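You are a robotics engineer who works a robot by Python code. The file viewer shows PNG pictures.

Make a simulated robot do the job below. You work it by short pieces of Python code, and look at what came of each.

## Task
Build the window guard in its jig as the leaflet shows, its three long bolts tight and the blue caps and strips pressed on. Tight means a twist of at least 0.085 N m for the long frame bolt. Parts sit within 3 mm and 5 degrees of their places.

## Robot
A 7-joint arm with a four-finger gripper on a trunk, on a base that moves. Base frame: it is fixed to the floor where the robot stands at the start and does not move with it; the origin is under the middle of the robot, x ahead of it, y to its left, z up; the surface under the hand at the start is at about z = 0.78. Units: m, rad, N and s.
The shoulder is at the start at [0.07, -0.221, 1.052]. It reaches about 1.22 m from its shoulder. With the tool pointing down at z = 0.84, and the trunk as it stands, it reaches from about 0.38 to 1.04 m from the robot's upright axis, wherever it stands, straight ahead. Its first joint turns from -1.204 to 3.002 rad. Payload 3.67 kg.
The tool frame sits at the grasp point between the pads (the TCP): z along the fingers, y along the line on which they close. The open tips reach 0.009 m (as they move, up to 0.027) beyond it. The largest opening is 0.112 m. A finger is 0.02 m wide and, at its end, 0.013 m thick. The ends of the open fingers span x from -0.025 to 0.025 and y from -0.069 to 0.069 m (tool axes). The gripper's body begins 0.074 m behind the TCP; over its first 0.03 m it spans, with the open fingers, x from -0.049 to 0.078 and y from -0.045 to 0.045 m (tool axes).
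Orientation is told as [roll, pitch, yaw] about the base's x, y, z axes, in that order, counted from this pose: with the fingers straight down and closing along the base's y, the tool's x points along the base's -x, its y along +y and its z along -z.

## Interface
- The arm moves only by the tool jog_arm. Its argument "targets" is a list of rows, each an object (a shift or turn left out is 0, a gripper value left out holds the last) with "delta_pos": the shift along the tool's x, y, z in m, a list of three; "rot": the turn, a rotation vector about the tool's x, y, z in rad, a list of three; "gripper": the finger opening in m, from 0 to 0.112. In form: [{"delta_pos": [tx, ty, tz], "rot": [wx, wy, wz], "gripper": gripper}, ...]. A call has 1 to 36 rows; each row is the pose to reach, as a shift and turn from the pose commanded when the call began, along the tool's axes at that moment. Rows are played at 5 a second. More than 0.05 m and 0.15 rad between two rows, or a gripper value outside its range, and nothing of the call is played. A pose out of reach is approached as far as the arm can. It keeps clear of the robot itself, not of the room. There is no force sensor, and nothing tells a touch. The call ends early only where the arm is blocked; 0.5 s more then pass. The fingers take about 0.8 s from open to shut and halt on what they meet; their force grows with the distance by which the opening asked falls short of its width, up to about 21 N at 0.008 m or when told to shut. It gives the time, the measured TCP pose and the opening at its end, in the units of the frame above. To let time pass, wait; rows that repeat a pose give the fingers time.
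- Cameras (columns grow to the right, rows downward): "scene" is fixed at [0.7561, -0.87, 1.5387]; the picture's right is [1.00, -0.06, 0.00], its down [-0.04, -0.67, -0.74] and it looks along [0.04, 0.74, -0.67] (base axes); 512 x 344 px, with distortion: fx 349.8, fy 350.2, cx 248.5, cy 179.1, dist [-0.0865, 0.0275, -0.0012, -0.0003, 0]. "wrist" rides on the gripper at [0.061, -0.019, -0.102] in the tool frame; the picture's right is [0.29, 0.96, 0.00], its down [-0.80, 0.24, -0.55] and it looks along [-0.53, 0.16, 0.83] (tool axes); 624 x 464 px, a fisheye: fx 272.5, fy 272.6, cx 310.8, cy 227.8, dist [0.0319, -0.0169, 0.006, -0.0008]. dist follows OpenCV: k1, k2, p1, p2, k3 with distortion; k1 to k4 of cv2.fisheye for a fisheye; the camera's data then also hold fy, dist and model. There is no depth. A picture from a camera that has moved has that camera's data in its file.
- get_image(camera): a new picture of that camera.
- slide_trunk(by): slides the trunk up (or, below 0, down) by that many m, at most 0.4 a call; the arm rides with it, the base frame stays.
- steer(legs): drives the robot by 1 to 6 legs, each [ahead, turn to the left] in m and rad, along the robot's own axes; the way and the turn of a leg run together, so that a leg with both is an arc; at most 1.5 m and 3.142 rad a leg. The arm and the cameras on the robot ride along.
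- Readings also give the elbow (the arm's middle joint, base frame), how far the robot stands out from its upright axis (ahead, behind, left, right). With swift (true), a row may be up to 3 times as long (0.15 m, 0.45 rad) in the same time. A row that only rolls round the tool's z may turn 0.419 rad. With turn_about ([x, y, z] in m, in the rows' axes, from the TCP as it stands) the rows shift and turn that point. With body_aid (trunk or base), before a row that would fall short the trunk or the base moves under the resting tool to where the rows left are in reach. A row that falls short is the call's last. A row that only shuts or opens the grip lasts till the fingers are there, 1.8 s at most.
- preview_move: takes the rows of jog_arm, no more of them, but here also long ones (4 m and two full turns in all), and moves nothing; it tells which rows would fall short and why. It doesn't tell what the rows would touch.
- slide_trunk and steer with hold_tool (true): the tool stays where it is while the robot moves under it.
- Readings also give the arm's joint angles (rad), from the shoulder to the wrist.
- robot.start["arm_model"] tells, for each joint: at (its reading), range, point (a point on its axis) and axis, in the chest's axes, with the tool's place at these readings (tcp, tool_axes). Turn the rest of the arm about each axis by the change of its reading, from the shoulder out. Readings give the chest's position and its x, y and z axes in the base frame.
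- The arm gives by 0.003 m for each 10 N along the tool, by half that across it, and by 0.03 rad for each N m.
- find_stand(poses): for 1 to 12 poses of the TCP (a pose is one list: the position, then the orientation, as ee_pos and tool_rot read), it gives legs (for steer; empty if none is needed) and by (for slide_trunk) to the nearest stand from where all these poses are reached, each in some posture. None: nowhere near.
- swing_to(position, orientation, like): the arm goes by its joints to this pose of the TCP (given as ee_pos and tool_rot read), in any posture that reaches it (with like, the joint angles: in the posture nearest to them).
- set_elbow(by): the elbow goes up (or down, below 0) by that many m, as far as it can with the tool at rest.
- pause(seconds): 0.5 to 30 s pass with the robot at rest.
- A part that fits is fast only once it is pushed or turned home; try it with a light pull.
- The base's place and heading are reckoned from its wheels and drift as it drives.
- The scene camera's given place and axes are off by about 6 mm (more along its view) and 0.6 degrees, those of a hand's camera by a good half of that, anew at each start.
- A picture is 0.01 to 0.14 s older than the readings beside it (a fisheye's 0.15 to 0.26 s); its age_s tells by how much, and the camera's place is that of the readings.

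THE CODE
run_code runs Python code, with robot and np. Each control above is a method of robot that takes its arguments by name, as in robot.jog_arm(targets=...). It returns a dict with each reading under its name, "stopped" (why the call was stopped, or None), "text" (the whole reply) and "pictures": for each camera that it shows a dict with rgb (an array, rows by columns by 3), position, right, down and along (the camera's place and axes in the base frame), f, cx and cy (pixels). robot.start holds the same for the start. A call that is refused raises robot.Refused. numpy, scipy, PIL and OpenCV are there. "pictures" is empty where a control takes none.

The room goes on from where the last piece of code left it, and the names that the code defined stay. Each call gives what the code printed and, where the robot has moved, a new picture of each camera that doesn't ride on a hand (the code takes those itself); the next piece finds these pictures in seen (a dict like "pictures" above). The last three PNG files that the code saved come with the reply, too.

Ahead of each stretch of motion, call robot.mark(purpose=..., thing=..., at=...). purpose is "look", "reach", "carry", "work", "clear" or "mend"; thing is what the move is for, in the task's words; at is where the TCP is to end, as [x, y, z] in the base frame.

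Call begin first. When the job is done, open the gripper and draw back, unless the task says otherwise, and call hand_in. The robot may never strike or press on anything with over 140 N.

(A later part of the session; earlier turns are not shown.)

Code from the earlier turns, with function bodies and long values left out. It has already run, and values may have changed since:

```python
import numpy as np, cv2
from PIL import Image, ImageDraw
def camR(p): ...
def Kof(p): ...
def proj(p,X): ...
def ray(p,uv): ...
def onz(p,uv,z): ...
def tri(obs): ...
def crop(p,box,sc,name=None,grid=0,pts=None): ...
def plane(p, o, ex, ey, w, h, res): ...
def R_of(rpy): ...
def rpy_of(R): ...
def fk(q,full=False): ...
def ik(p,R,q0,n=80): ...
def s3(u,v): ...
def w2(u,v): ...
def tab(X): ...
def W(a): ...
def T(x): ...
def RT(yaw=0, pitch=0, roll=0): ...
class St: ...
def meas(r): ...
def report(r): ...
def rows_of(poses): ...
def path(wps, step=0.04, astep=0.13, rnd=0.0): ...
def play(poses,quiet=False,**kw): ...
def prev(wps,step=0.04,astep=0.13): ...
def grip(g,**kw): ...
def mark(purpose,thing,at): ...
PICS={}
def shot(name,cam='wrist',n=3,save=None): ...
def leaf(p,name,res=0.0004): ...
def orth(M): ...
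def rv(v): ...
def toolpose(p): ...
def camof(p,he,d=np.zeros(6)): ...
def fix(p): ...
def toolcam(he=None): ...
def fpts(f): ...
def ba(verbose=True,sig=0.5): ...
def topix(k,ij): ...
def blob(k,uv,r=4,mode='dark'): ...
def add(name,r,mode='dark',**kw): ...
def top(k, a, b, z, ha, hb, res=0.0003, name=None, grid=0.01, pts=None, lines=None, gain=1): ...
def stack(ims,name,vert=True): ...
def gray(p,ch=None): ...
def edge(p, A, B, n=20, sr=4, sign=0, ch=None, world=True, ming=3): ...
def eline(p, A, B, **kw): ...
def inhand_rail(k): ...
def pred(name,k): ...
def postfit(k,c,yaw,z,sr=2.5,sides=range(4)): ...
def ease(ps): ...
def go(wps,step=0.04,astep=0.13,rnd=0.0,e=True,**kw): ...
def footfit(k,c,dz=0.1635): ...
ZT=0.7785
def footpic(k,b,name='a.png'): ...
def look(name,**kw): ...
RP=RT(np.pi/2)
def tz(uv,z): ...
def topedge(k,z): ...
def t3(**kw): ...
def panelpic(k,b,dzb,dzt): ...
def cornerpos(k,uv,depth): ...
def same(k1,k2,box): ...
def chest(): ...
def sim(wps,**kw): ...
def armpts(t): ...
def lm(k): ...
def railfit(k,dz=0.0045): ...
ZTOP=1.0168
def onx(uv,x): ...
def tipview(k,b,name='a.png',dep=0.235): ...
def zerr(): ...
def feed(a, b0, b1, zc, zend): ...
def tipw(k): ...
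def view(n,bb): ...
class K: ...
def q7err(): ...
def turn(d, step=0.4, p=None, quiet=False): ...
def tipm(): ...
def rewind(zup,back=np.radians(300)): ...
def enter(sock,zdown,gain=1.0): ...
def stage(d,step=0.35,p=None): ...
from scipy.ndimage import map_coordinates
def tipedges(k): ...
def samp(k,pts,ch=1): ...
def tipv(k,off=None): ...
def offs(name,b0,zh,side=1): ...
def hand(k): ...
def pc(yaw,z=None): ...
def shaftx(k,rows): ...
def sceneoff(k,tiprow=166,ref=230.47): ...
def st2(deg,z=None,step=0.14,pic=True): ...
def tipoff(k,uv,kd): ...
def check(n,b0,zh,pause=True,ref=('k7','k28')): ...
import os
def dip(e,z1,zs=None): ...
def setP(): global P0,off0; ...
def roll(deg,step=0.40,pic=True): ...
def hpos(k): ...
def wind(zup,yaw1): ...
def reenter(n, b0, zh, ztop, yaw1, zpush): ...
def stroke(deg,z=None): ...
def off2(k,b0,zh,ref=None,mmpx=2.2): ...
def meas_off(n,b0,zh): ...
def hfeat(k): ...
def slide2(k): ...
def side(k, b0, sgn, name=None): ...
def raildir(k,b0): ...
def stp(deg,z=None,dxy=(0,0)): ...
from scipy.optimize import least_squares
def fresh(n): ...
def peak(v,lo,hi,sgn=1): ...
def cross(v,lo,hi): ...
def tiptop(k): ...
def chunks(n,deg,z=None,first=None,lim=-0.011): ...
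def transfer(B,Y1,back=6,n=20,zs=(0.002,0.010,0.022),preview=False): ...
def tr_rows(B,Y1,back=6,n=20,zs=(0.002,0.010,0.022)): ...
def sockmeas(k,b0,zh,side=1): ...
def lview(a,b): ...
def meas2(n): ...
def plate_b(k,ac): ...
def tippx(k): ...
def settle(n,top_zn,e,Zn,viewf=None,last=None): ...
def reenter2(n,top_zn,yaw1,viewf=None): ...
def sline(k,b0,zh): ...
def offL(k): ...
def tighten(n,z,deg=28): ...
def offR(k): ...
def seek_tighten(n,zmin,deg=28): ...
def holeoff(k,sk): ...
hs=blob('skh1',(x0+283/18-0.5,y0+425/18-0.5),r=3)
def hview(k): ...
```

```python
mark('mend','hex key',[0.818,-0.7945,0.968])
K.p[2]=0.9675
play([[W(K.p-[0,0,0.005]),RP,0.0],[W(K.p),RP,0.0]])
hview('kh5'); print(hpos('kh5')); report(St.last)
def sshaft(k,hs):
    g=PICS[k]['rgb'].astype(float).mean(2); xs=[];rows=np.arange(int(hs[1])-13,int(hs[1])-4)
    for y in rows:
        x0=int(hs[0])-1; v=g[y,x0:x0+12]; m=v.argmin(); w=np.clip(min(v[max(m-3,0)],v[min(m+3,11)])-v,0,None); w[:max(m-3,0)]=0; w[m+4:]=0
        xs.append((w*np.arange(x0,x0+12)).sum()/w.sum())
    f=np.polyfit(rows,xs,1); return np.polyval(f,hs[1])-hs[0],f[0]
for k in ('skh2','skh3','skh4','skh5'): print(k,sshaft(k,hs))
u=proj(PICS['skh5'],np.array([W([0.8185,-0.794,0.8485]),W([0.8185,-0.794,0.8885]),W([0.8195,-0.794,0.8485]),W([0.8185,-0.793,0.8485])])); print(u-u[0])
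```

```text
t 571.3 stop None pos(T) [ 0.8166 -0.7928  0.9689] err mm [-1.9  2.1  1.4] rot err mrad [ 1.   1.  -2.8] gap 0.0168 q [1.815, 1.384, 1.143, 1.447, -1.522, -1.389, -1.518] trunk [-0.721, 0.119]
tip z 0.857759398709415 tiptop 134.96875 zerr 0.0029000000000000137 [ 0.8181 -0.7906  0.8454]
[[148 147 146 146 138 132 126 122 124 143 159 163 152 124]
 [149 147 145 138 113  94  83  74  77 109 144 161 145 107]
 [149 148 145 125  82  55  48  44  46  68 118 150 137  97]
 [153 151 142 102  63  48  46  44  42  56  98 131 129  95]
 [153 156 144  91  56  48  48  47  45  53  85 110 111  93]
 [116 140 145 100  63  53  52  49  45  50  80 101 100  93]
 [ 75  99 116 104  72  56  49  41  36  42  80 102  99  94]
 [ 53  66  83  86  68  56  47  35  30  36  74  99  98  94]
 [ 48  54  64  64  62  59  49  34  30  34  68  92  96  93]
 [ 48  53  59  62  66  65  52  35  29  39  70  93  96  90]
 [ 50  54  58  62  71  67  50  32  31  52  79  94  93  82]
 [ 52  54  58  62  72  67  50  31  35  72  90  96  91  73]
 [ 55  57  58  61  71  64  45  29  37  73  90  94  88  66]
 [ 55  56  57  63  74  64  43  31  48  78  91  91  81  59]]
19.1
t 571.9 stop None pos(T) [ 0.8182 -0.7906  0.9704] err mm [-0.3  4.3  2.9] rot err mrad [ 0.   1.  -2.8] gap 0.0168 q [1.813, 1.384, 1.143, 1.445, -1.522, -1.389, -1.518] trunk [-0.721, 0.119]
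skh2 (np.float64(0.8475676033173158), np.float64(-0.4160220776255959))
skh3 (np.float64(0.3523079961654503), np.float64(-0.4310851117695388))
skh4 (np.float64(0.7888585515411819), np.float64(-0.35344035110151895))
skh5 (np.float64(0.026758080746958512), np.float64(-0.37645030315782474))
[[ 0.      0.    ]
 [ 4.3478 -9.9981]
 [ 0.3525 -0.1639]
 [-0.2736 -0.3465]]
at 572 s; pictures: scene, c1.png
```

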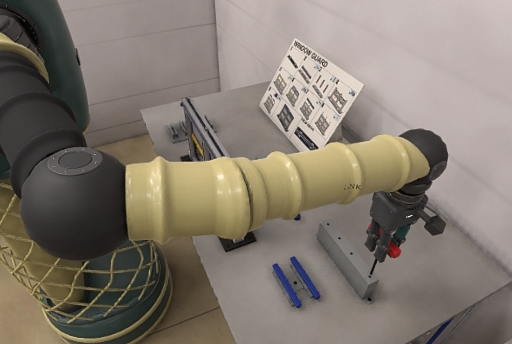

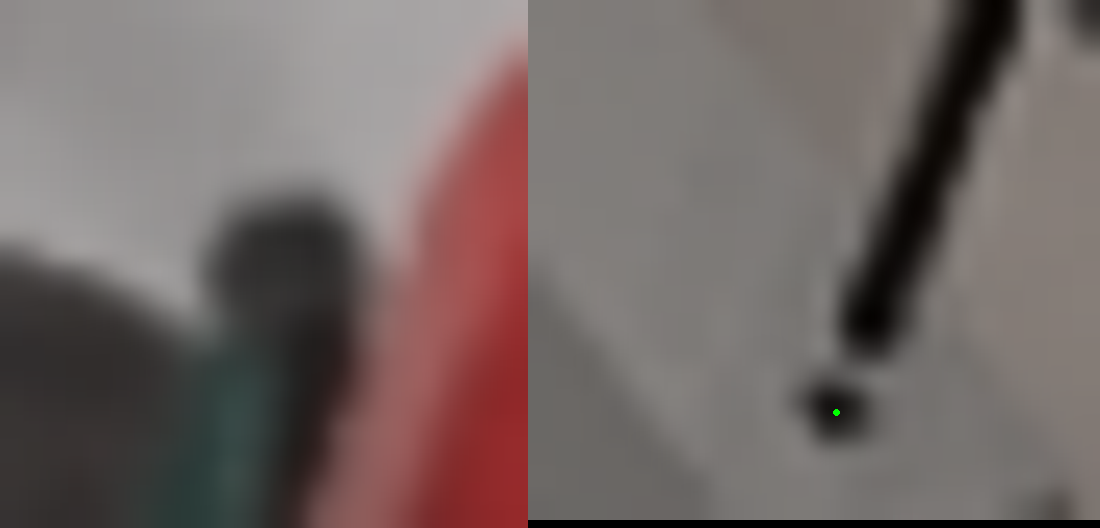

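```python
mark('carry','hex key',[0.8192,-0.7935,0.889]); KD=0.110
print(tipm())
K.p=np.array([0.8194,-0.7928,0.9600])
play([[W(K.p+[0,0,0.004]),RP,0.0],[W(K.p),RP,0.0]]); print(tipm())
hview('kh6'); report(St.last); print(sshaft('skh6',hs))
```

```text
[ 0.8181 -0.7906  0.8604]
t 573.2 stop None pos(T) [ 0.8177 -0.7912  0.9597] err mm [-1.7  1.6 -0.3] rot err mrad [ 1.   3.  -2.8] gap 0.0168 q [1.798, 1.375, 1.131, 1.419, -1.506, -1.363, -1.538] trunk [-0.721, 0.119]
[ 0.8173 -0.7911  0.8497]
tip z 0.8463070672498941 tiptop 138.84782608695653 zerr -0.00039999999999995595 [ 0.8176 -0.791   0.8496]
[[126 126 128 130 132 134 138 142 144 147 149 151 142 119]
 [124 122 122 121 119 123 129 135 140 142 145 146 134 105]
 [121 117 115 111 110 114 120 129 137 139 139 138 125  96]
 [120 114 110 106 105 109 116 128 136 138 135 130 118  93]
 [119 116 111 105 104 108 112 116 128 138 137 124 105  91]
 [ 95 108 113 107 105 101  86  70  87 116 129 120  99  92]
 [ 68  83  95 101 100  83  56  35  43  65  92 103  97  93]
 [ 52  61  74  80  78  61  40  26  25  34  68  92  95  93]
 [ 47  54  61  60  60  54  42  31  28  32  68  93  95  93]
 [ 47  52  58  59  64  62  50  34  30  39  73  95  95  90]
 [ 48  52  56  60  70  66  50  33  31  53  80  95  92  82]
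 [ 50  52  56  61  71  67  49  31  36  71  89  94  90  72]
 [ 53  55  57  60  71  63  44  28  36  74  90  93  87  64]
 [ 54  56  58  62  74  64  42  30  46  79  91  89  80  58]]
t 573.7 stop None pos(T) [ 0.8177 -0.7912  0.9596] err mm [-1.7  1.6 -0.4] rot err mrad [ 1.   1.  -2.8] gap 0.0168 q [1.798, 1.375, 1.131, 1.421, -1.506, -1.361, -1.538] trunk [-0.721, 0.119]
(np.float64(0.5819456399090086), np.float64(-0.4056834215495435))
at 574 s; pictures: scene, c1.png
```

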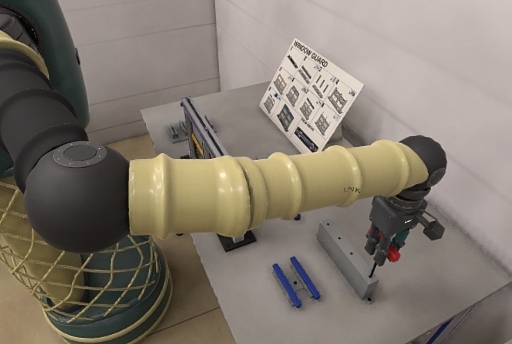

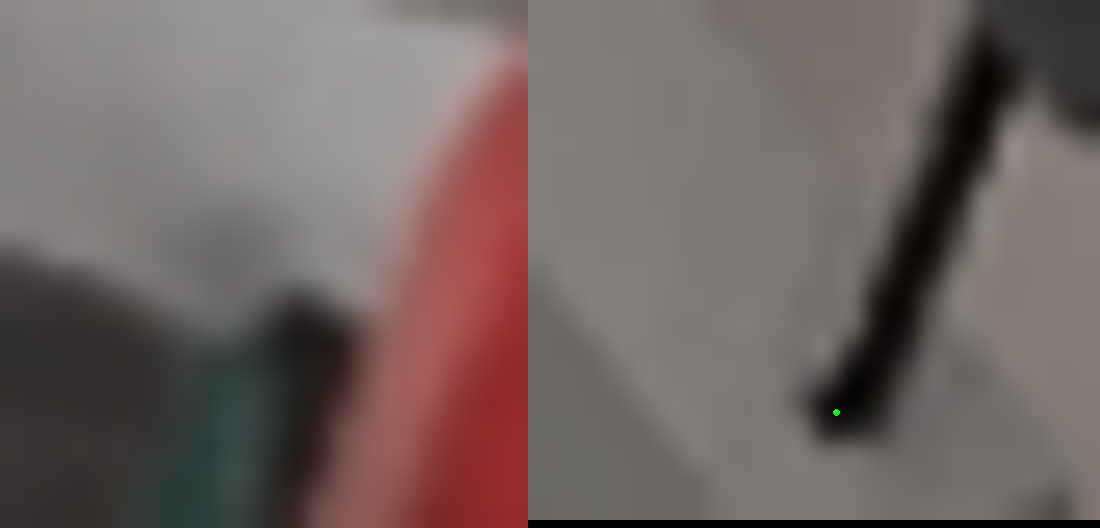

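```python
K.p=K.p+[0.0005,0.0018,0.001]
play([[W(K.p),RP,0.0]]); print(tipm())
hview('kh7'); report(St.last); print(sshaft('skh7',hs))
```

```text
t 574.9 stop None pos(T) [ 0.8194 -0.7901  0.9601] err mm [-0.5  0.9 -0.9] rot err mrad [ 1.   1.  -2.8] gap 0.0168 q [1.765, 1.377, 1.175, 1.426, -1.518, -1.374, -1.531] trunk [-0.721, 0.119]
[ 0.8193 -0.79    0.8501]
tip z 0.847912955515951 tiptop 138.3793103448276 zerr -0.0007999999999999119 [ 0.8194 -0.7898  0.8502]
[[122 122 123 124 125 127 130 136 140 143 146 146 137 116]
 [119 116 114 113 111 114 120 128 139 143 144 143 130 103]
 [116 110 108 105 102 106 111 120 135 139 140 137 124  94]
 [115 109 105 100  98 101 105 109 118 121 121 122 115  92]
 [117 114 107 101  99 101  98  84  68  63  61  73  92  90]
 [ 94 106 109 102 100  96  80  55  42  38  38  63  90  91]
 [ 66  81  92  97  95  78  53  34  30  29  43  70  93  92]
 [ 51  60  72  77  74  58  38  27  27  30  55  82  94  92]
 [ 46  53  61  61  59  53  42  30  28  34  67  91  95  92]
 [ 46  51  57  60  63  60  48  32  28  38  71  94  94  89]
 [ 48  52  57  61  68  62  47  30  30  52  77  93  91  80]
 [ 50  52  57  60  68  62  46  29  34  69  87  93  88  71]
 [ 53  54  56  61  68  60  41  26  35  70  87  91  85  64]
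 [ 54  55  56  62  71  60  40  30  46  76  88  88  79  57]]
t 575.4 stop None pos(T) [ 0.8195 -0.7898  0.9602] err mm [-0.4  1.2 -0.8] rot err mrad [ 0.   1.  -2.8] gap 0.0168 q [1.766, 1.377, 1.176, 1.428, -1.518, -1.374, -1.529] trunk [-0.721, 0.119]
(np.float64(0.21098143212998366), np.float64(-0.3920859291029466))
at 575 s; pictures: scene, c1.png
```

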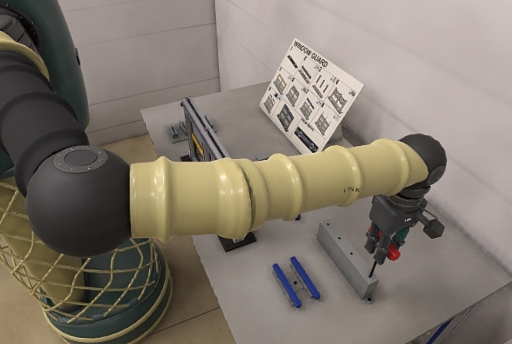

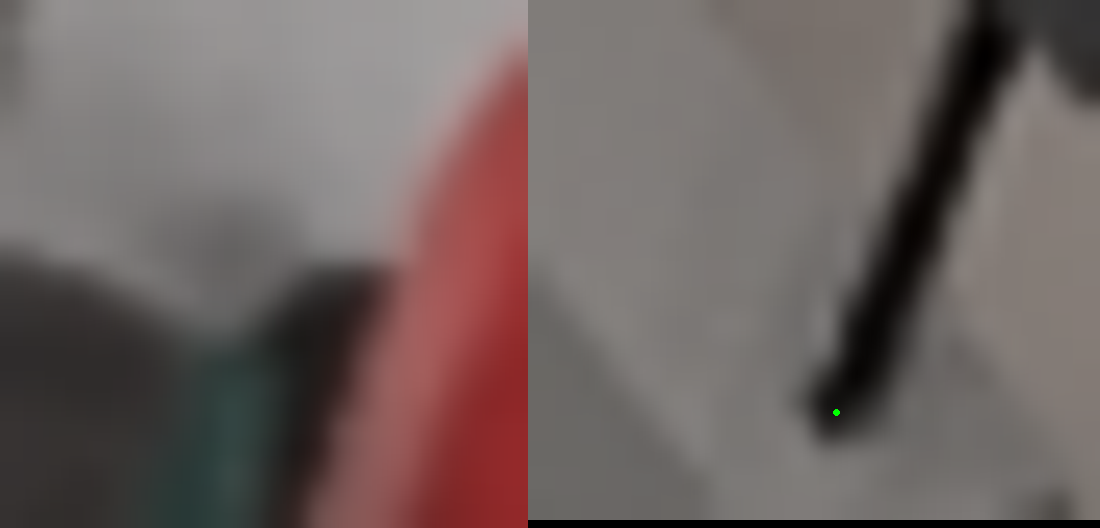

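```python
K.p=K.p+[-0.0015,0.0,0.0]
play([[W(K.p),RP,0.0]]); print(tipm())
hview('kh8'); report(St.last); print(sshaft('skh8',hs))
```

```text
t 575.9 stop None pos(T) [ 0.8163 -0.7906  0.9612] err mm [-2.1  0.4  0.2] rot err mrad [ 0.   1.  -2.8] gap 0.0168 q [1.768, 1.382, 1.175, 1.435, -1.522, -1.374, -1.525] trunk [-0.721, 0.119]
[ 0.8162 -0.7906  0.8512]
tip z 0.8483765694210312 tiptop 136.2674418604651 zerr 0.000200000000000089 [ 0.8164 -0.7907  0.8512]
[[122 122 123 124 126 131 136 139 143 145 148 148 139 116]
 [120 117 116 115 117 122 127 126 127 137 145 145 132 101]
 [118 114 114 111 108 107 103  94  91 109 126 133 124  93]
 [117 112 111 109 100  79  59  51  47  56  77 103 113  90]
 [118 118 114 111  90  66  49  44  41  41  54  78  93  88]
 [ 94 109 116 114  88  63  50  43  40  39  51  72  89  89]
 [ 66  81  97 104  84  60  43  33  30  30  49  74  91  90]
 [ 51  60  73  81  71  55  39  29  27  28  55  80  91  90]
 [ 46  52  61  62  60  54  43  31  28  32  64  87  92  88]
 [ 46  51  58  60  65  62  49  32  27  36  69  90  91  85]
 [ 47  51  57  61  70  64  47  30  30  50  76  90  88  77]
 [ 50  52  57  61  71  64  47  28  34  69  86  91  86  69]
 [ 52  54  56  62  70  61  42  26  35  71  86  89  84  63]
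 [ 54  55  56  62  73  63  41  29  45  77  88  87  77  56]]
t 576.4 stop None pos(T) [ 0.8165 -0.7907  0.9612] err mm [-1.9  0.3  0.2] rot err mrad [ 0.   1.  -2.8] gap 0.0168 q [1.766, 1.381, 1.175, 1.433, -1.52, -1.374, -1.527] trunk [-0.721, 0.119]
(np.float64(-0.5464683312865191), np.float64(-0.3840879539733147))
at 576 s; pictures: scene, c1.png
```

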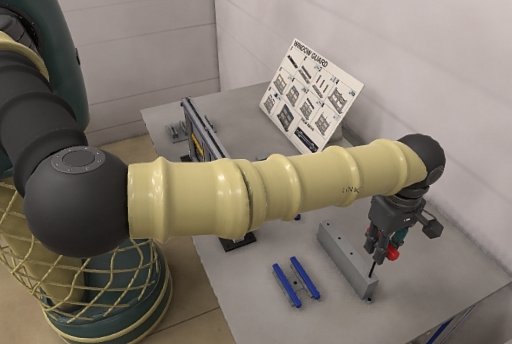

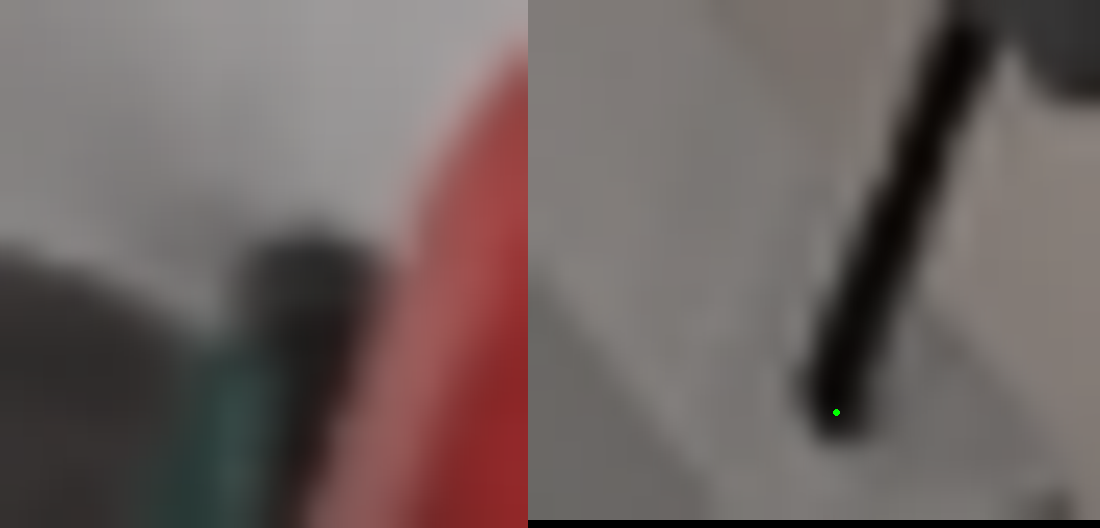

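```python
K.p=K.p+[0.0002,-0.0009,0.0]
rows=[[W(K.p+[0,0,-dz]),RP,0.0] for dz in (0.0005,0.002,0.0035,0.005,0.0065)]
play(rows); K.p[2]-=0.0065; print(tipm())
hview('kh9'); report(St.last); print(sshaft('skh9',hs))
```

```text
t 577.8 stop None pos(T) [ 0.8176 -0.7891  0.9533] err mm [-1.   2.8 -1.2] rot err mrad [ 1.   1.  -2.8] gap 0.0168 q [1.761, 1.381, 1.169, 1.429, -1.518, -1.361, -1.531] trunk [-0.721, 0.119]
[ 0.8175 -0.789   0.8433]
tip z 0.8412507958093658 tiptop 138.68253968253967 zerr -0.0011999999999999789 [ 0.8176 -0.7891  0.8433]
[[129 131 134 138 142 145 147 150 152 154 155 154 147 124]
 [125 125 128 132 135 139 143 144 148 151 152 149 137 105]
 [122 121 123 124 127 132 137 140 145 147 147 142 127  93]
 [123 119 117 119 123 128 132 138 145 148 146 136 118  88]
 [121 120 118 118 120 122 122 122 130 142 144 129 103  87]
 [ 96 110 118 116 101  82  66  59  66  93 121 120  95  86]
 [ 68  83  95  98  78  53  32  20  22  46  84 100  92  88]
 [ 51  61  73  74  62  46  30  20  17  26  62  86  89  88]
 [ 47  53  61  61  60  52  39  27  23  27  61  87  90  88]
 [ 47  52  58  62  66  62  49  31  26  34  67  90  90  85]
 [ 48  51  58  62  70  65  48  30  29  49  76  90  88  78]
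 [ 50  54  58  63  72  65  47  29  34  68  85  90  86  71]
 [ 53  55  58  62  72  63  43  26  35  71  86  90  84  64]
 [ 54  56  57  62  73  63  41  29  44  76  87  88  79  58]]
t 578.3 stop None pos(T) [ 0.8177 -0.7892  0.9533] err mm [-0.9  2.7 -1.2] rot err mrad [ 1.   1.  -2.8] gap 0.0168 q [1.761, 1.381, 1.169, 1.429, -1.518, -1.361, -1.531] trunk [-0.721, 0.119]
code195:9: RuntimeWarning: invalid value encountered in scalar divide
  xs.append((w*np.arange(x0,x0+12)).sum()/w.sum())
(np.float64(nan), np.float64(nan))
at 578 s; pictures: scene, c1.png
```

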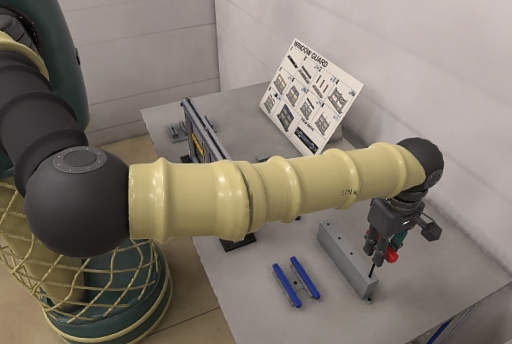

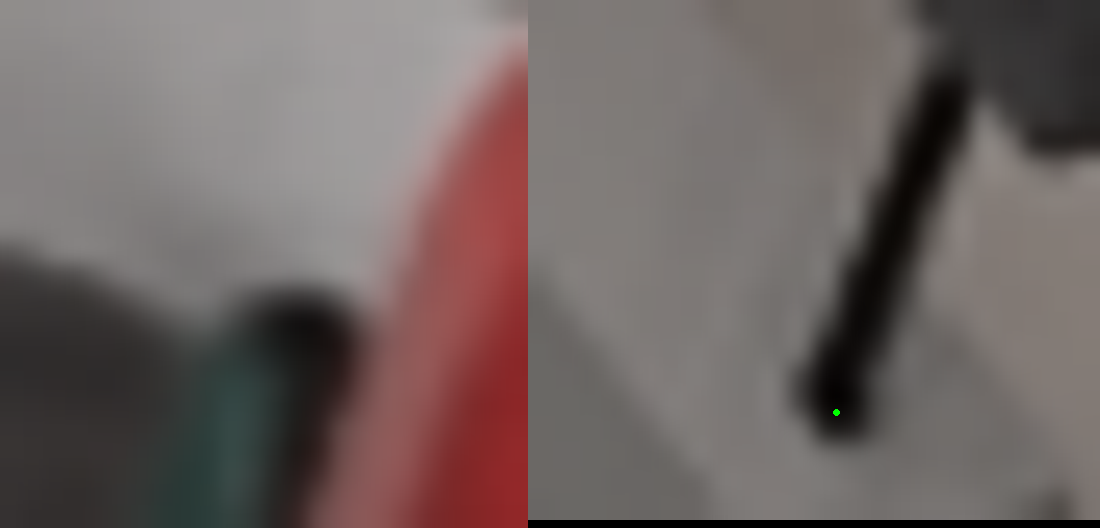

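```python
go([([0.8190,-0.7945,0.930],RP,0.0)],step=0.012)
if zerr()<0.004:
    go([([0.8192,-0.7955,0.8905],RP,0.0)],step=0.015)
    look('kh10',n=4); report(St.last); print(hpos('kh10')); crop(PICS['kh10'],(0,0,624,464),1.6,'c1.png')
```

```text
t 579.5 stop None pos(T) [ 0.8187 -0.7924  0.9304] err mm [-0.3  2.1  0.4] rot err mrad [ 3.   1.  -2.8] gap 0.0168 q [1.735, 1.368, 1.145, 1.407, -1.503, -1.314, -1.545] trunk [-0.721, 0.119]
t 580.7 stop None pos(T) [ 0.8173 -0.792   0.8903] err mm [-1.9  3.5 -0.2] rot err mrad [ 8.  -2.  -2.8] gap 0.0168 q [1.689, 1.346, 1.108, 1.37, -1.475, -1.237, -1.566] trunk [-0.721, 0.119]
t 581.2 stop None pos(T) [ 0.8174 -0.792   0.8902] err mm [-1.8  3.5 -0.3] rot err mrad [ 8.  -2.  -2.8] gap 0.0168 q [1.686, 1.344, 1.108, 1.363, -1.47, -1.236, -1.573] trunk [-0.721, 0.119]
19.2
at 581 s; pictures: scene, c1.png
```

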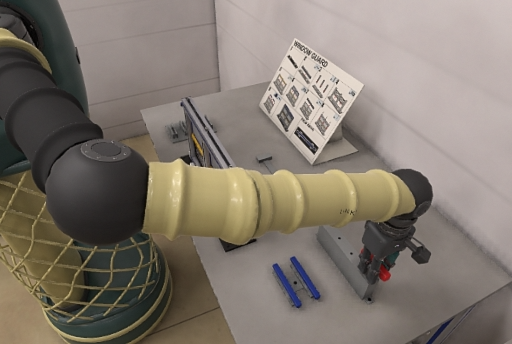

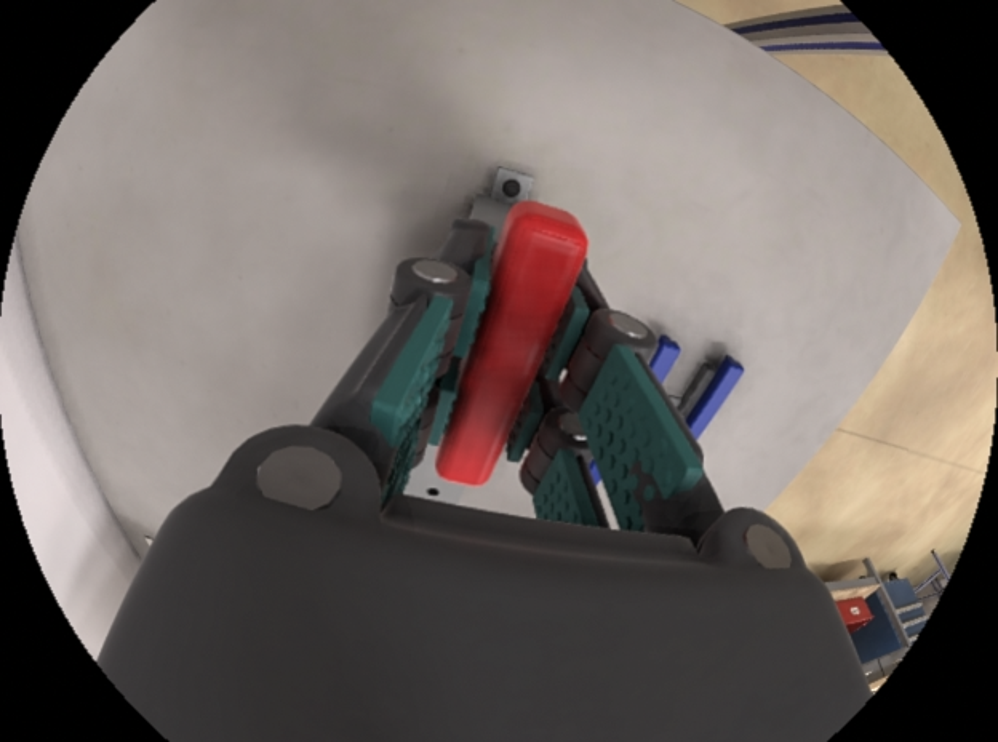

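```python
mark('clear','hex key',[0.818,-0.793,0.955])
play([[W([0.8190,-0.7950,0.8892]),RP,0.0],[W([0.8190,-0.7950,0.8892]),RP,0.042]],quiet=True)
go([([0.8190,-0.7945,0.955],RP,0.042)],step=0.03,quiet=True)
mark('reach','blue cap',[0.793,-0.5195,0.805])
wps=[([0.812,-0.72,0.975],RP,0.042),([0.7945,-0.5195,0.93],RP,0.042),([0.7945,-0.5195,0.875],RP,0.042)]
sim(wps)
go(wps,rnd=0.03)
look('cp1',n=10); shot('scp1','scene',10)
crop(PICS['cp1'],(0,0,624,464),2,'c1.png')
u=proj(PICS['cp1'],W([0.793,-0.5195,0.785]))[0]; print(u); crop(PICS['cp1'],(int(u[0])-30,int(u[1])-30,int(u[0])+30,int(u[1])+30),12,'c2.png',grid=10)
```

```text
q [ 1.6727  1.2529  1.1041  1.8612 -1.6618 -1.216  -0.9508] elbow [ 0.408  -0.7506  1.2664] forearm clearance {'postL': np.float64(0.333), 'postM': np.float64(0.196), 'postR': np.float64(0.091)}
t 586.4 stop None pos(T) [ 0.7926 -0.5173  0.875 ] err mm [-1.9  2.2  0. ] rot err mrad [ 2.  -0.  -2.8] gap 0.0418 q [1.655, 1.267, 1.114, 1.848, -1.653, -1.203, -0.977] trunk [-0.721, 0.119]
[312.1506 150.1778]
at 587 s; pictures: scene, c1.png, c2.png
```

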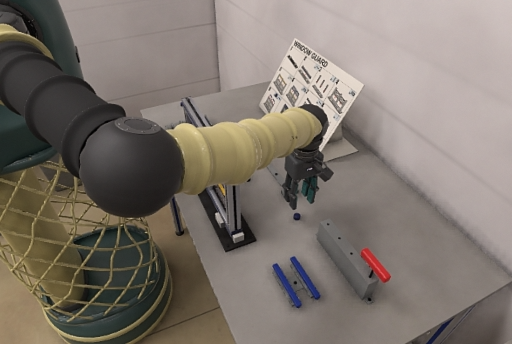

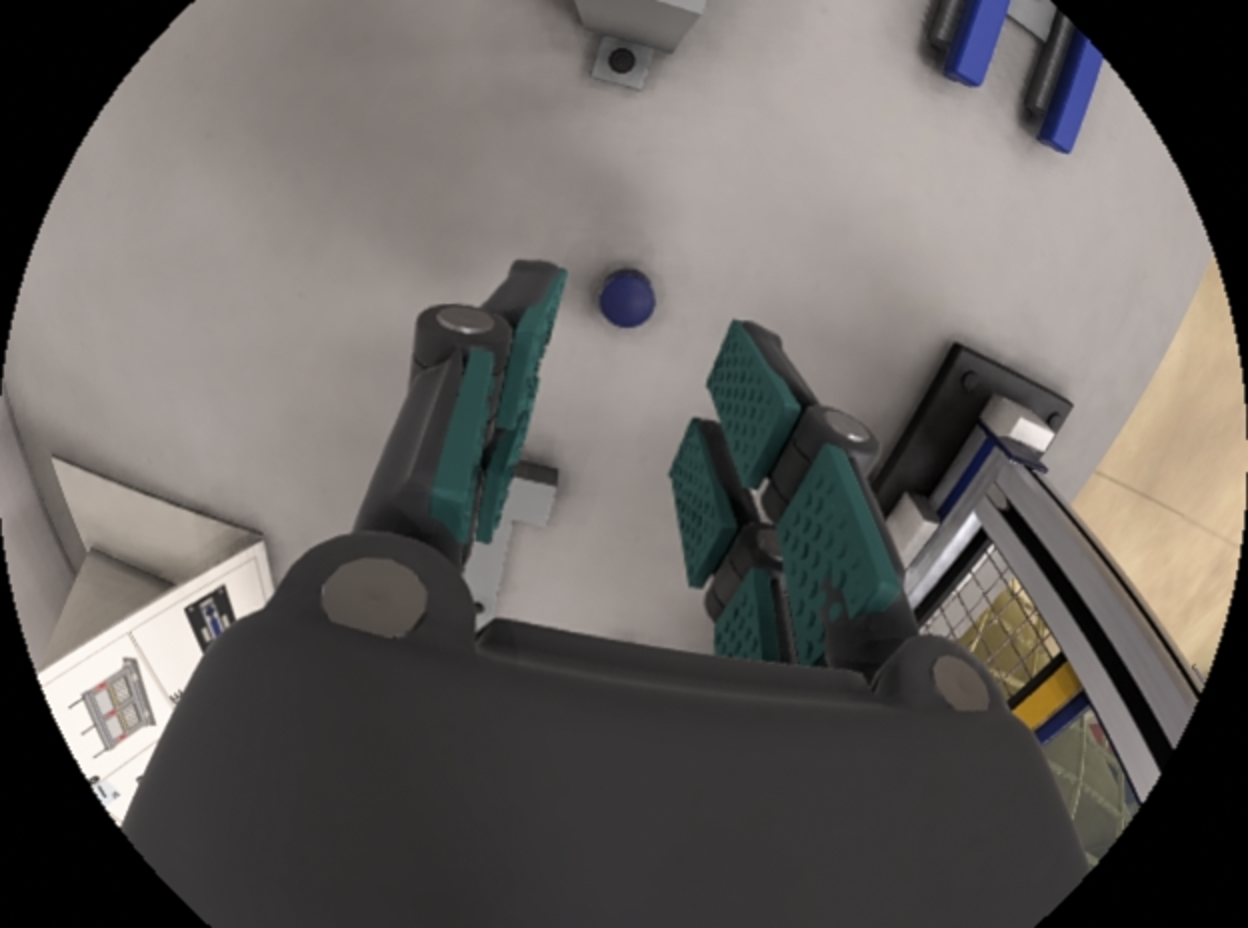

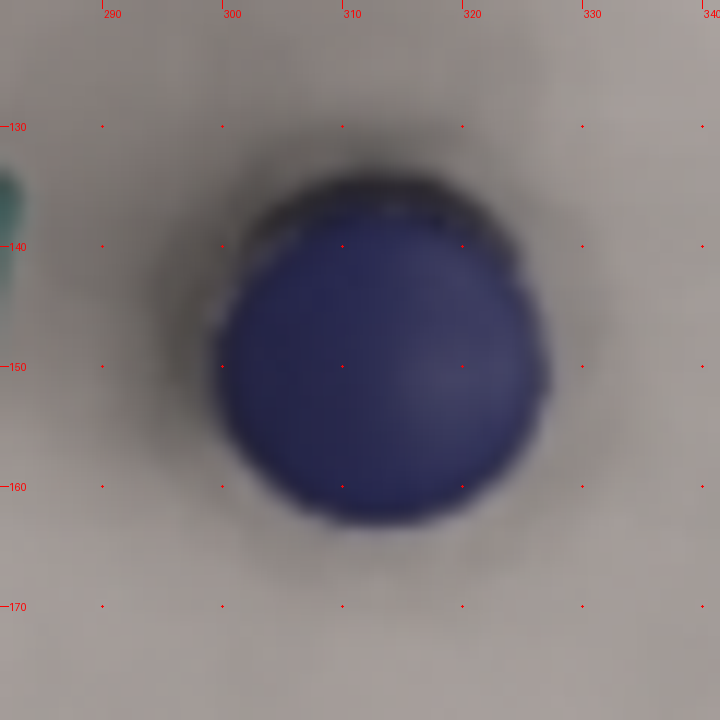

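```python
ims=[]
def capview(k,P,h=0.016):
    p=PICS[k]; C=T(np.array(p['position'])); d=np.array([P[0]-C[0],P[1]-C[1],0]); dist=np.linalg.norm(d); d/=dist; u=np.array([d[1],-d[0],0])
    o=np.array([P[0],P[1],ZT+0.030])-u*h
    im=plane(p,W(o),W(u),np.array([0,0,-1.0]),2*h,0.048,0.0001)
    im=Image.fromarray(np.clip(im*1.3,0,255).astype(np.uint8)); dr=ImageDraw.Draw(im)
    for z in np.arange(-0.015,0.030,0.005):
        y=(0.030-z)/0.0001; dr.line([0,y,12,y],fill=(255,0,0)); dr.text((14,y-5),'%.0f'%(z*1000),fill=(255,0,0))
    dr.text((100,2),'%s el %.0f d %.2f'%(k,np.degrees(np.arctan2(C[2]-ZT,dist)),np.hypot(dist,C[2]-ZT)),fill=(0,255,0)); return im
best=[]
for k,p in PICS.items():
    if p['rgb'].shape[0]!=464: continue
    C=T(np.array(p['position']))
    for nm,P in (('c1',(0.7315,-0.314)),('c2',(0.793,-0.5195)),('c3',(0.673,0.222))):
        uv=proj(p,W([P[0],P[1],ZT+0.006]))[0]
        if not(15<uv[0]<609 and 15<uv[1]<449): continue
        px=p['rgb'][int(uv[1]),int(uv[0])].astype(int)
        if px[2]>px[0]+15:
            dist=np.hypot(P[0]-C[0],P[1]-C[1]); D=np.hypot(dist,C[2]-ZT); best.append((dist/D/D,k,nm,P))
best.sort(reverse=True); print([(round(b[0],1),b[1],b[2]) for b in best[:10]])
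stack([capview(b[1],b[3]) for b in best[:4]]+[capview('scp1',(0.793,-0.5195))],'c1.png',vert=False)
for k in ('lA','lB'): print(k,PICS[k]['rgb'].shape)
```

```text
[(np.float64(3.4), 'j4', 'c1'), (np.float64(3.2), 'j3', 'c1'), (np.float64(3.1), 'y2', 'c1'), (np.float64(2.8), 'j2', 'c1'), (np.float64(2.7), 'y1', 'c1'), (np.float64(2.6), 'y2', 'c3'), (np.float64(2.6), 'z1', 'c2'), (np.float64(2.3), 'y1', 'c3'), (np.float64(2.2), 'p5', 'c1'), (np.float64(2.2), 'j1', 'c1')]
lA (464, 624, 3)
lB (464, 624, 3)
at 587 s; pictures: c1.png
```

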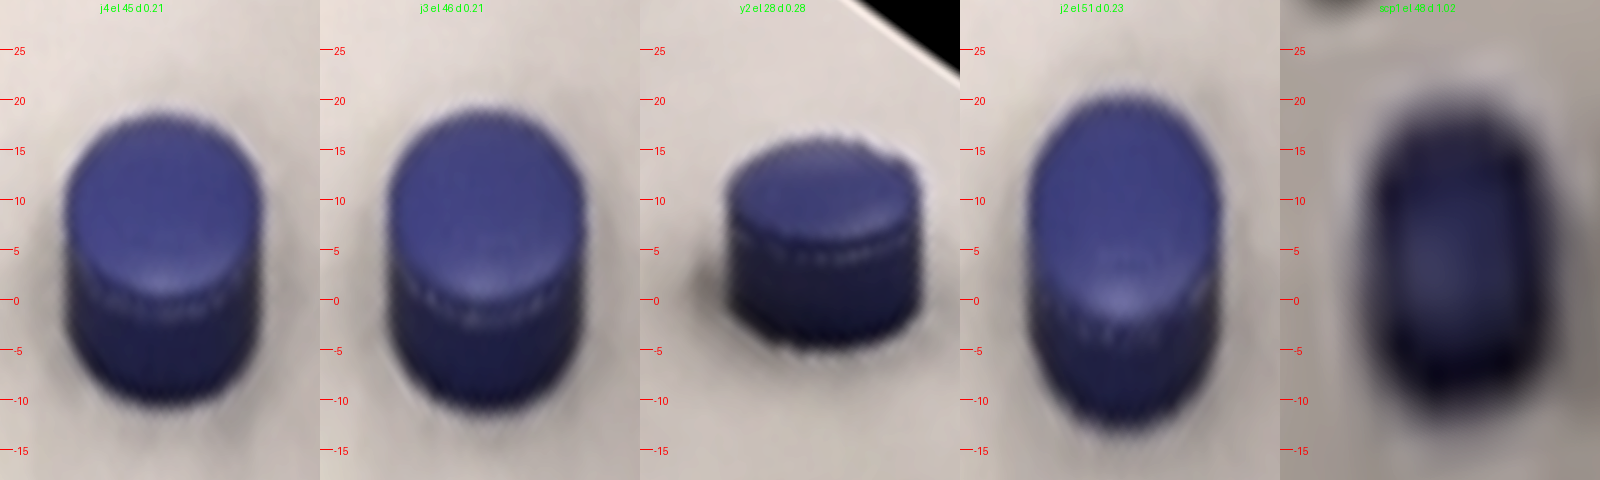

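```python
def capfit(k,P,z,r0=0.0099,arc=(0,360),show=None):
    # fit the circle of the cap's top edge at height z; blue against grey
    p=PICS[k]; im=p['rgb'].astype(float); G=im[...,1]; c=np.array(P,float)
    C=T(np.array(p['position']))
    for it in range(3):
        away=np.arctan2(c[1]-C[1],c[0]-C[0]); pts=[]
        for th in away+np.radians(np.arange(-85,86,5)):
            rs=np.arange(r0-0.003,r0+0.003,0.00005)
            uv=proj(p,np.array([W([c[0]+r*np.cos(th),c[1]+r*np.sin(th),z]) for r in rs]))
            v=map_coordinates(G,[uv[:,1],uv[:,0]],order=1)
            lo,hi=v[:25].mean(),v[-25:].mean()
            if hi-lo<25: continue
            i=np.where(v>(lo+hi)/2)[0][0]; pts.append([c[0]+rs[i]*np.cos(th),c[1]+rs[i]*np.sin(th)])
        pts=np.array(pts); f=least_squares(lambda o:np.hypot(*(pts-o[:2]).T)-o[2],[c[0],c[1],r0],loss='soft_l1',f_scale=0.0002); c=f.x[:2]
    return f.x,len(pts),np.std(f.fun)
c2,n,sd=capfit('cp1',(0.7922,-0.5195),ZT+0.0095); print(c2,n,sd)
top('cp1',c2[0],c2[1],ZT+0.0095,0.015,0.015,res=0.00006,grid=0.005,name='c1.png',pts=[c2])
print(T(toolpose(PICS['cp1'])[0]),T(St.p))
```

```text
[ 0.7925 -0.5205  0.0102] 35 8.04330340057036e-05
[ 0.7938 -0.5176  0.8748] [ 0.7945 -0.5195  0.875 ]
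at 587 s; pictures: c1.png
```

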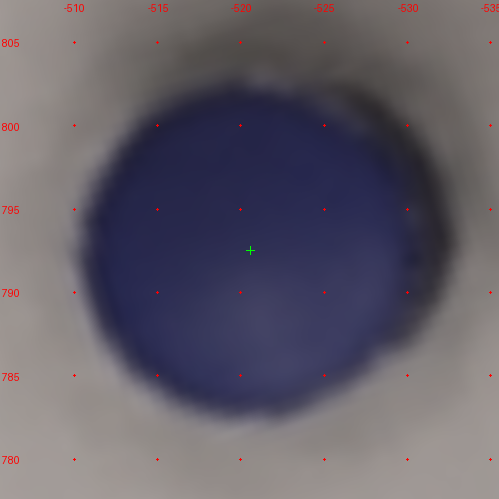

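```python
PG=np.array([0.7935,-0.5222,0.8072])
go([(PG+[0,0,0.025],RP,0.036),(PG,RP,0.034)],step=0.025)
print(tipm())
r=grip(0.0)
look('cp2',n=6); crop(PICS['cp2'],(220,110,420,300),4,'c1.png'); report(St.last)
```

```text
t 588.4 stop None pos(T) [ 0.7933 -0.5221  0.8086] err mm [-0.2  0.1  1.4] rot err mrad [ 0.   2.  -2.8] gap 0.0346 q [1.546, 1.227, 1.105, 1.785, -1.693, -1.096, -0.979] trunk [-0.721, 0.119]
[ 0.7931 -0.5221  0.6986]
t 589.8 stop None pos(T) [ 0.7931 -0.522   0.8089] err mm [-0.4  0.2  1.7] rot err mrad [ 2.  -0.  -2.8] gap 0.0176 q [1.546, 1.229, 1.105, 1.785, -1.693, -1.094, -0.979] trunk [-0.721, 0.119]
t 590.3 stop None pos(T) [ 0.793  -0.5219  0.8089] err mm [-0.5  0.3  1.7] rot err mrad [ 2.  -2.  -2.8] gap 0.0176 q [1.546, 1.229, 1.105, 1.785, -1.693, -1.093, -0.979] trunk [-0.721, 0.119]
at 590 s; pictures: scene, c1.png
```

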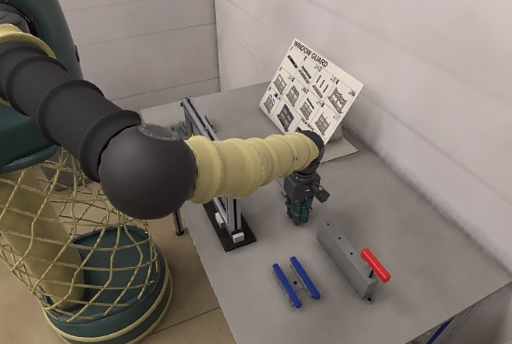

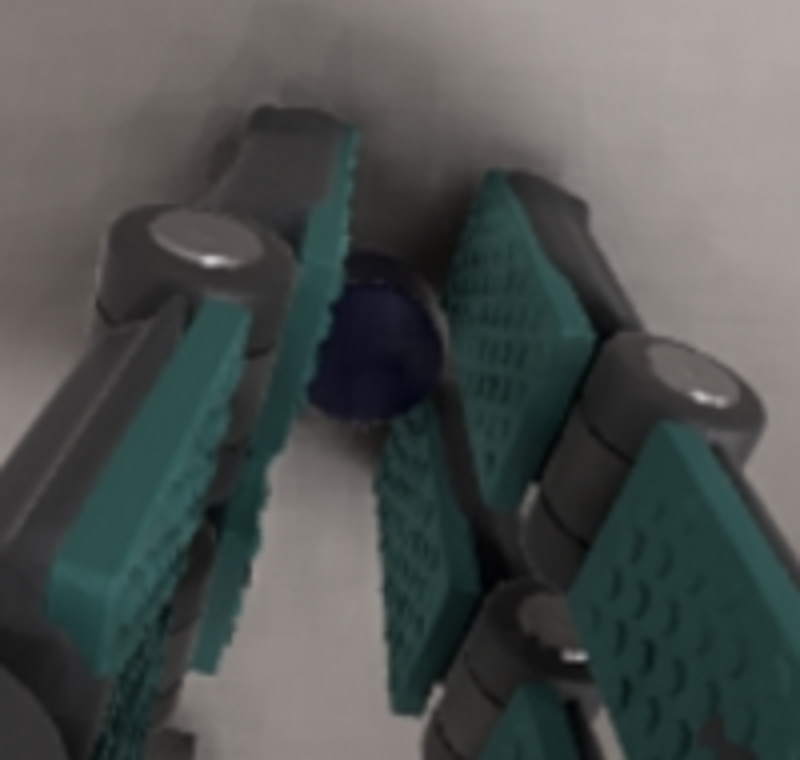

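```python
mark('carry','blue cap',[0.607,-0.5035,1.047])
wps=[([0.7935,-0.5222,0.90],RP,0.0),([0.76,-0.519,1.07],RP,0.0),([0.66,-0.508,1.112],RP,0.0),([0.6085,-0.5040,1.108],RP,0.0)]
sim(wps)
go(wps,rnd=0.04)
look('cp3',n=10); shot('scp3','scene',10); report(St.last)
crop(PICS['cp3'],(250,100,380,240),6,'c1.png',grid=10)
```

```text
q [ 1.9682  1.6296  1.3333  2.3212 -1.4863 -1.7091 -0.8711] elbow [ 0.2216 -0.7819  1.2603] forearm clearance {'postL': np.float64(0.33), 'postM': np.float64(0.188), 'postR': np.float64(0.07)}
t 593.7 stop None pos(T) [ 0.6057 -0.5046  1.1064] err mm [-2.8 -0.6 -1.6] rot err mrad [ 2.   2.  -2.8] gap 0.0163 q [1.993, 1.655, 1.3, 2.313, -1.492, -1.707, -0.901] trunk [-0.721, 0.119]
t 594.2 stop None pos(T) [ 0.6061 -0.5046  1.1064] err mm [-2.4 -0.6 -1.6] rot err mrad [ 2.   2.  -2.8] gap 0.0163 q [1.993, 1.655, 1.3, 2.313, -1.492, -1.705, -0.901] trunk [-0.721, 0.119]
at 594 s; pictures: scene, c1.png
```

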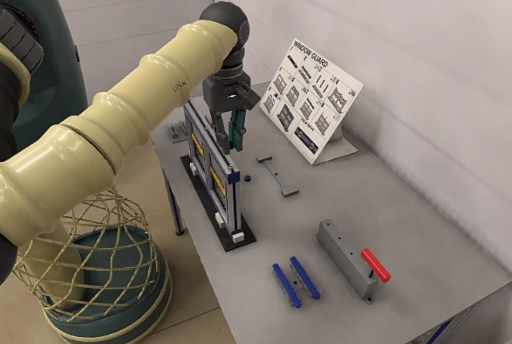

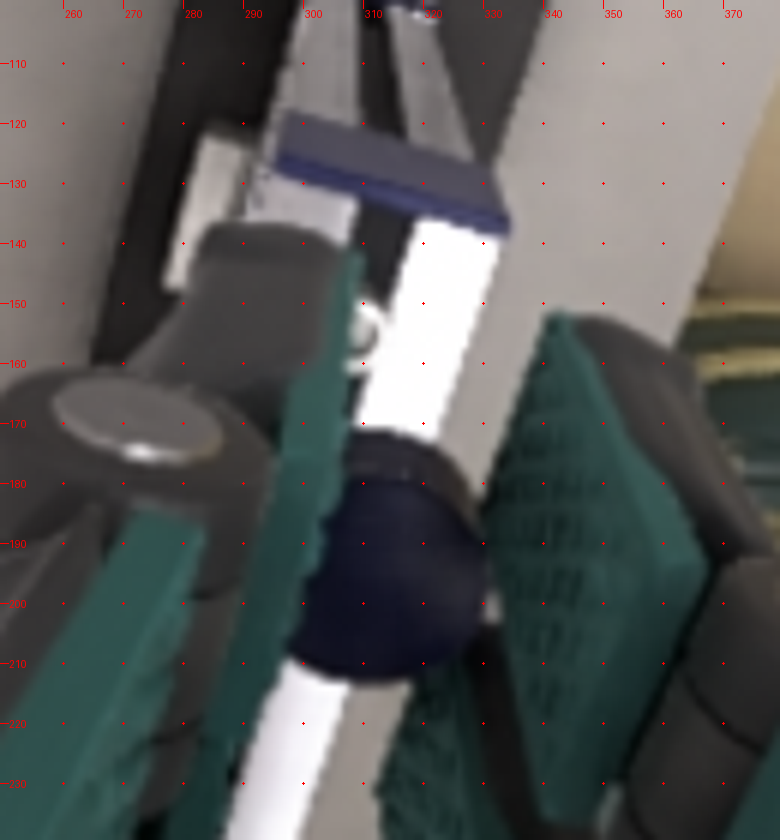

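```python
def tool_on(k,uv,z):
    p=PICS[k]; t,R=toolpose(p)
    f=lambda o: proj(p,t+R@np.array([o[0],o[1],z]))[0]-np.array(uv)
    return least_squares(f,[0,0],x_scale=1e-3).x
def overlay(k,box,sc,circs,name):
    p=PICS[k]; im=crop(p,box,sc); im=Image.fromarray(np.clip(np.array(im).astype(float)**0.75*4.2,0,255).astype(np.uint8)); d=ImageDraw.Draw(im)
    for P3,r,col in circs:
        th=np.radians(np.arange(0,361,10)); uv=proj(p,np.array([P3(r*np.cos(a),r*np.sin(a)) for a in th]))
        for u in uv: x,y=(u[0]+0.5-box[0])*sc,(u[1]+0.5-box[1])*sc; d.ellipse([x-1.5,y-1.5,x+1.5,y+1.5],fill=col)
    im.save(name); return im
def caplay(k,o,ztop,head,name='c1.png'):
    t,R=toolpose(PICS[k])
    return overlay(k,(280,120,345,225),9,[(lambda x,y:t+R@np.array([o[0]+x,o[1]+y,ztop]),0.0099,(0,255,0)),(lambda x,y:t+R@np.array([o[0]+x,o[1]+y,ztop+0.0095]),0.0099,(255,255,0)),(lambda x,y:W([head[0]+x,head[1]+y,1.0225]),0.0043,(255,0,0))],name)
o=tool_on('cp3',(310.6,195.6),0.0209); hd=T(onz(PICS['cp3'],(308.0,154.5),1.0225)); print(o*1000,hd)
t,R=toolpose(PICS['cp3']); print(T(t+R@np.r_[o,0.03]))
caplay('cp3',o,0.0209,hd)
top('cp3',0.607,-0.508,ZTOP,0.018,0.018,res=0.00006,grid=0.004,name='c2.png')
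```

```text
[-0.5474 -0.0023] [ 0.6074 -0.5047  1.0225]
[ 0.6057 -0.5044  1.0767]
at 594 s; pictures: c1.png, c2.png
```

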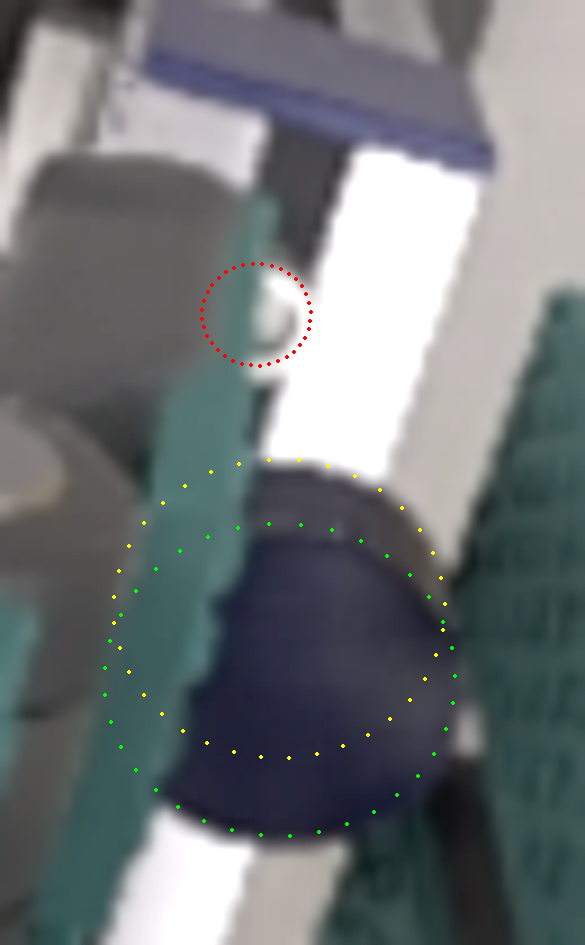

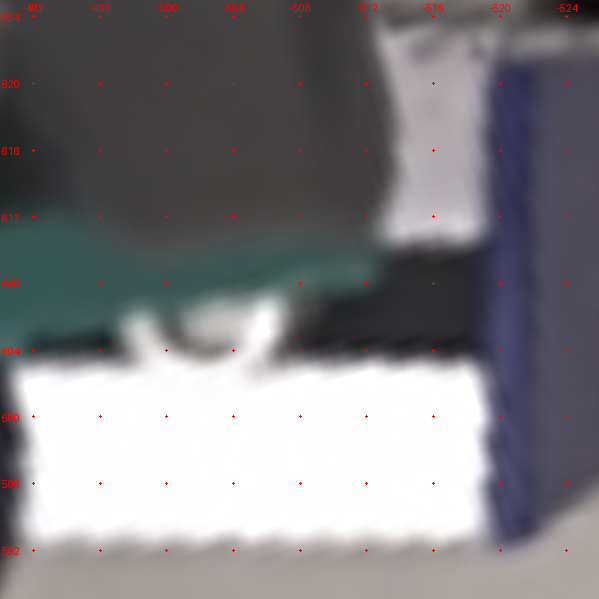

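```python
def railfix(k,which):
    # bolt axis from slot edges and end plate, in this picture's own frame
    sg={'R':-1,'L':1}[which]; b0={'R':-0.5035,'L':-0.1632}[which]
    As=np.arange(0.597,0.617,0.0001); ed=[]
    for db in (0.0125,0.0135):
        v=samp(k,[[a,b0+sg*db,ZTOP] for a in As]); ed.append(v)
    Bs=b0+sg*np.arange(0.011,0.020,0.00005); return As,np.mean(ed,0),Bs
K.p=np.array([0.6096,-0.5035,1.0565])
go([(K.p,RP,0.0)],step=0.025,quiet=True)
look('cp4',n=8); shot('scp4','scene',10); report(St.last)
t,R=toolpose(PICS['cp4']); cb=T(t+R@np.r_[o,0.0304]); print('cap bottom',cb)
a=top('cp4',0.607,-0.508,ZTOP,0.018,0.018,res=0.00006,grid=0.004,pts=[cb],gain=1.3)
b=crop(PICS['scp4'],(212,140,248,176),16); stack([a,b],'c1.png',vert=False)
```

```text
t 596.3 stop None pos(T) [ 0.6087 -0.5031  1.056 ] err mm [-0.9  0.4 -0.5] rot err mrad [ 2.   2.  -2.8] gap 0.0163 q [1.943, 1.656, 1.225, 2.316, -1.576, -1.611, -0.904] trunk [-0.721, 0.119]
cap bottom [ 0.6094 -0.503   1.0259]
at 596 s; pictures: scene, c1.png
```

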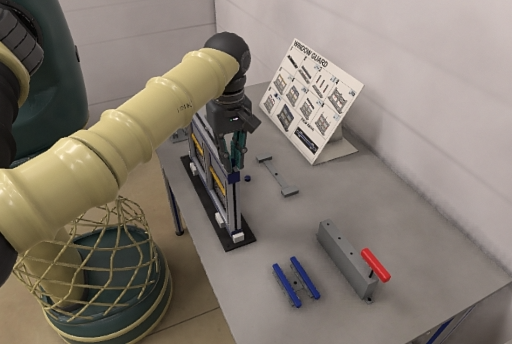

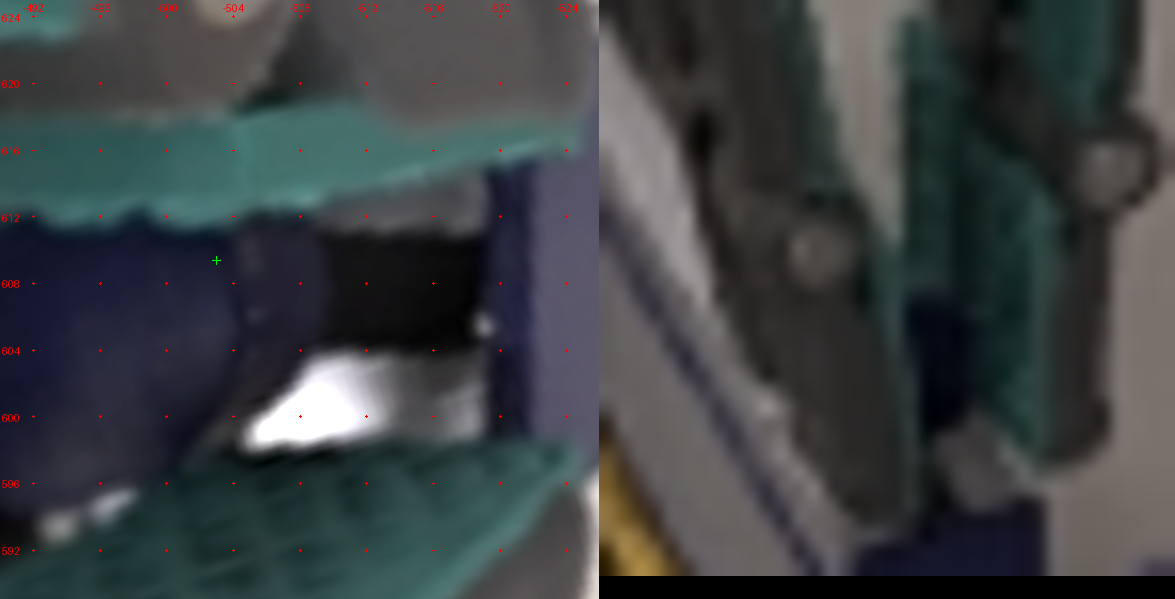

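```python
mark('work','blue cap',[0.608,-0.504,1.047])
K.p=K.p+[-0.0015,-0.0007,0]
def downto(z,step=0.0025,g=0.0,R=None):
    R=St.R if R is None else R; n=max(1,int(np.ceil(abs(K.p[2]-z)/step))); z0=K.p[2]; rows=[]
    for i in range(n): q=K.p.copy(); q[2]=z0+(z-z0)*(i+1)/n; rows.append([W(q),R,g])
    K.p=q; return play(rows)
play([[W(K.p),RP,0.0]],quiet=True)
downto(1.0472)
look('cp5',n=6); shot('scp5','scene',10); report(St.last)
t,R=toolpose(PICS['cp5']); cb=T(t+R@np.r_[o,0.0304]); print('cap bottom',cb)
a=top('cp5',0.607,-0.508,ZTOP,0.018,0.018,res=0.00006,grid=0.004,pts=[cb],gain=1.3)
b=caplay('cp5',o,0.0209,(0.6072,-0.5038),'c2.png').crop((0,300,585,900)); stack([a,b],'c1.png',vert=False); os.remove('c2.png')
```

```text
t 597.9 stop None pos(T) [ 0.6065 -0.5035  1.0468] err mm [-1.6  0.7 -0.4] rot err mrad [ 4.  -0.  -2.8] gap 0.0163 q [1.934, 1.663, 1.213, 2.318, -1.59, -1.595, -0.908] trunk [-0.721, 0.119]
t 598.4 stop None pos(T) [ 0.6066 -0.5035  1.0468] err mm [-1.5  0.7 -0.4] rot err mrad [ 4.   2.  -2.8] gap 0.0163 q [1.934, 1.663, 1.213, 2.318, -1.59, -1.595, -0.909] trunk [-0.721, 0.119]
cap bottom [ 0.6073 -0.5025  1.0174]
at 598 s; pictures: scene, c1.png
```

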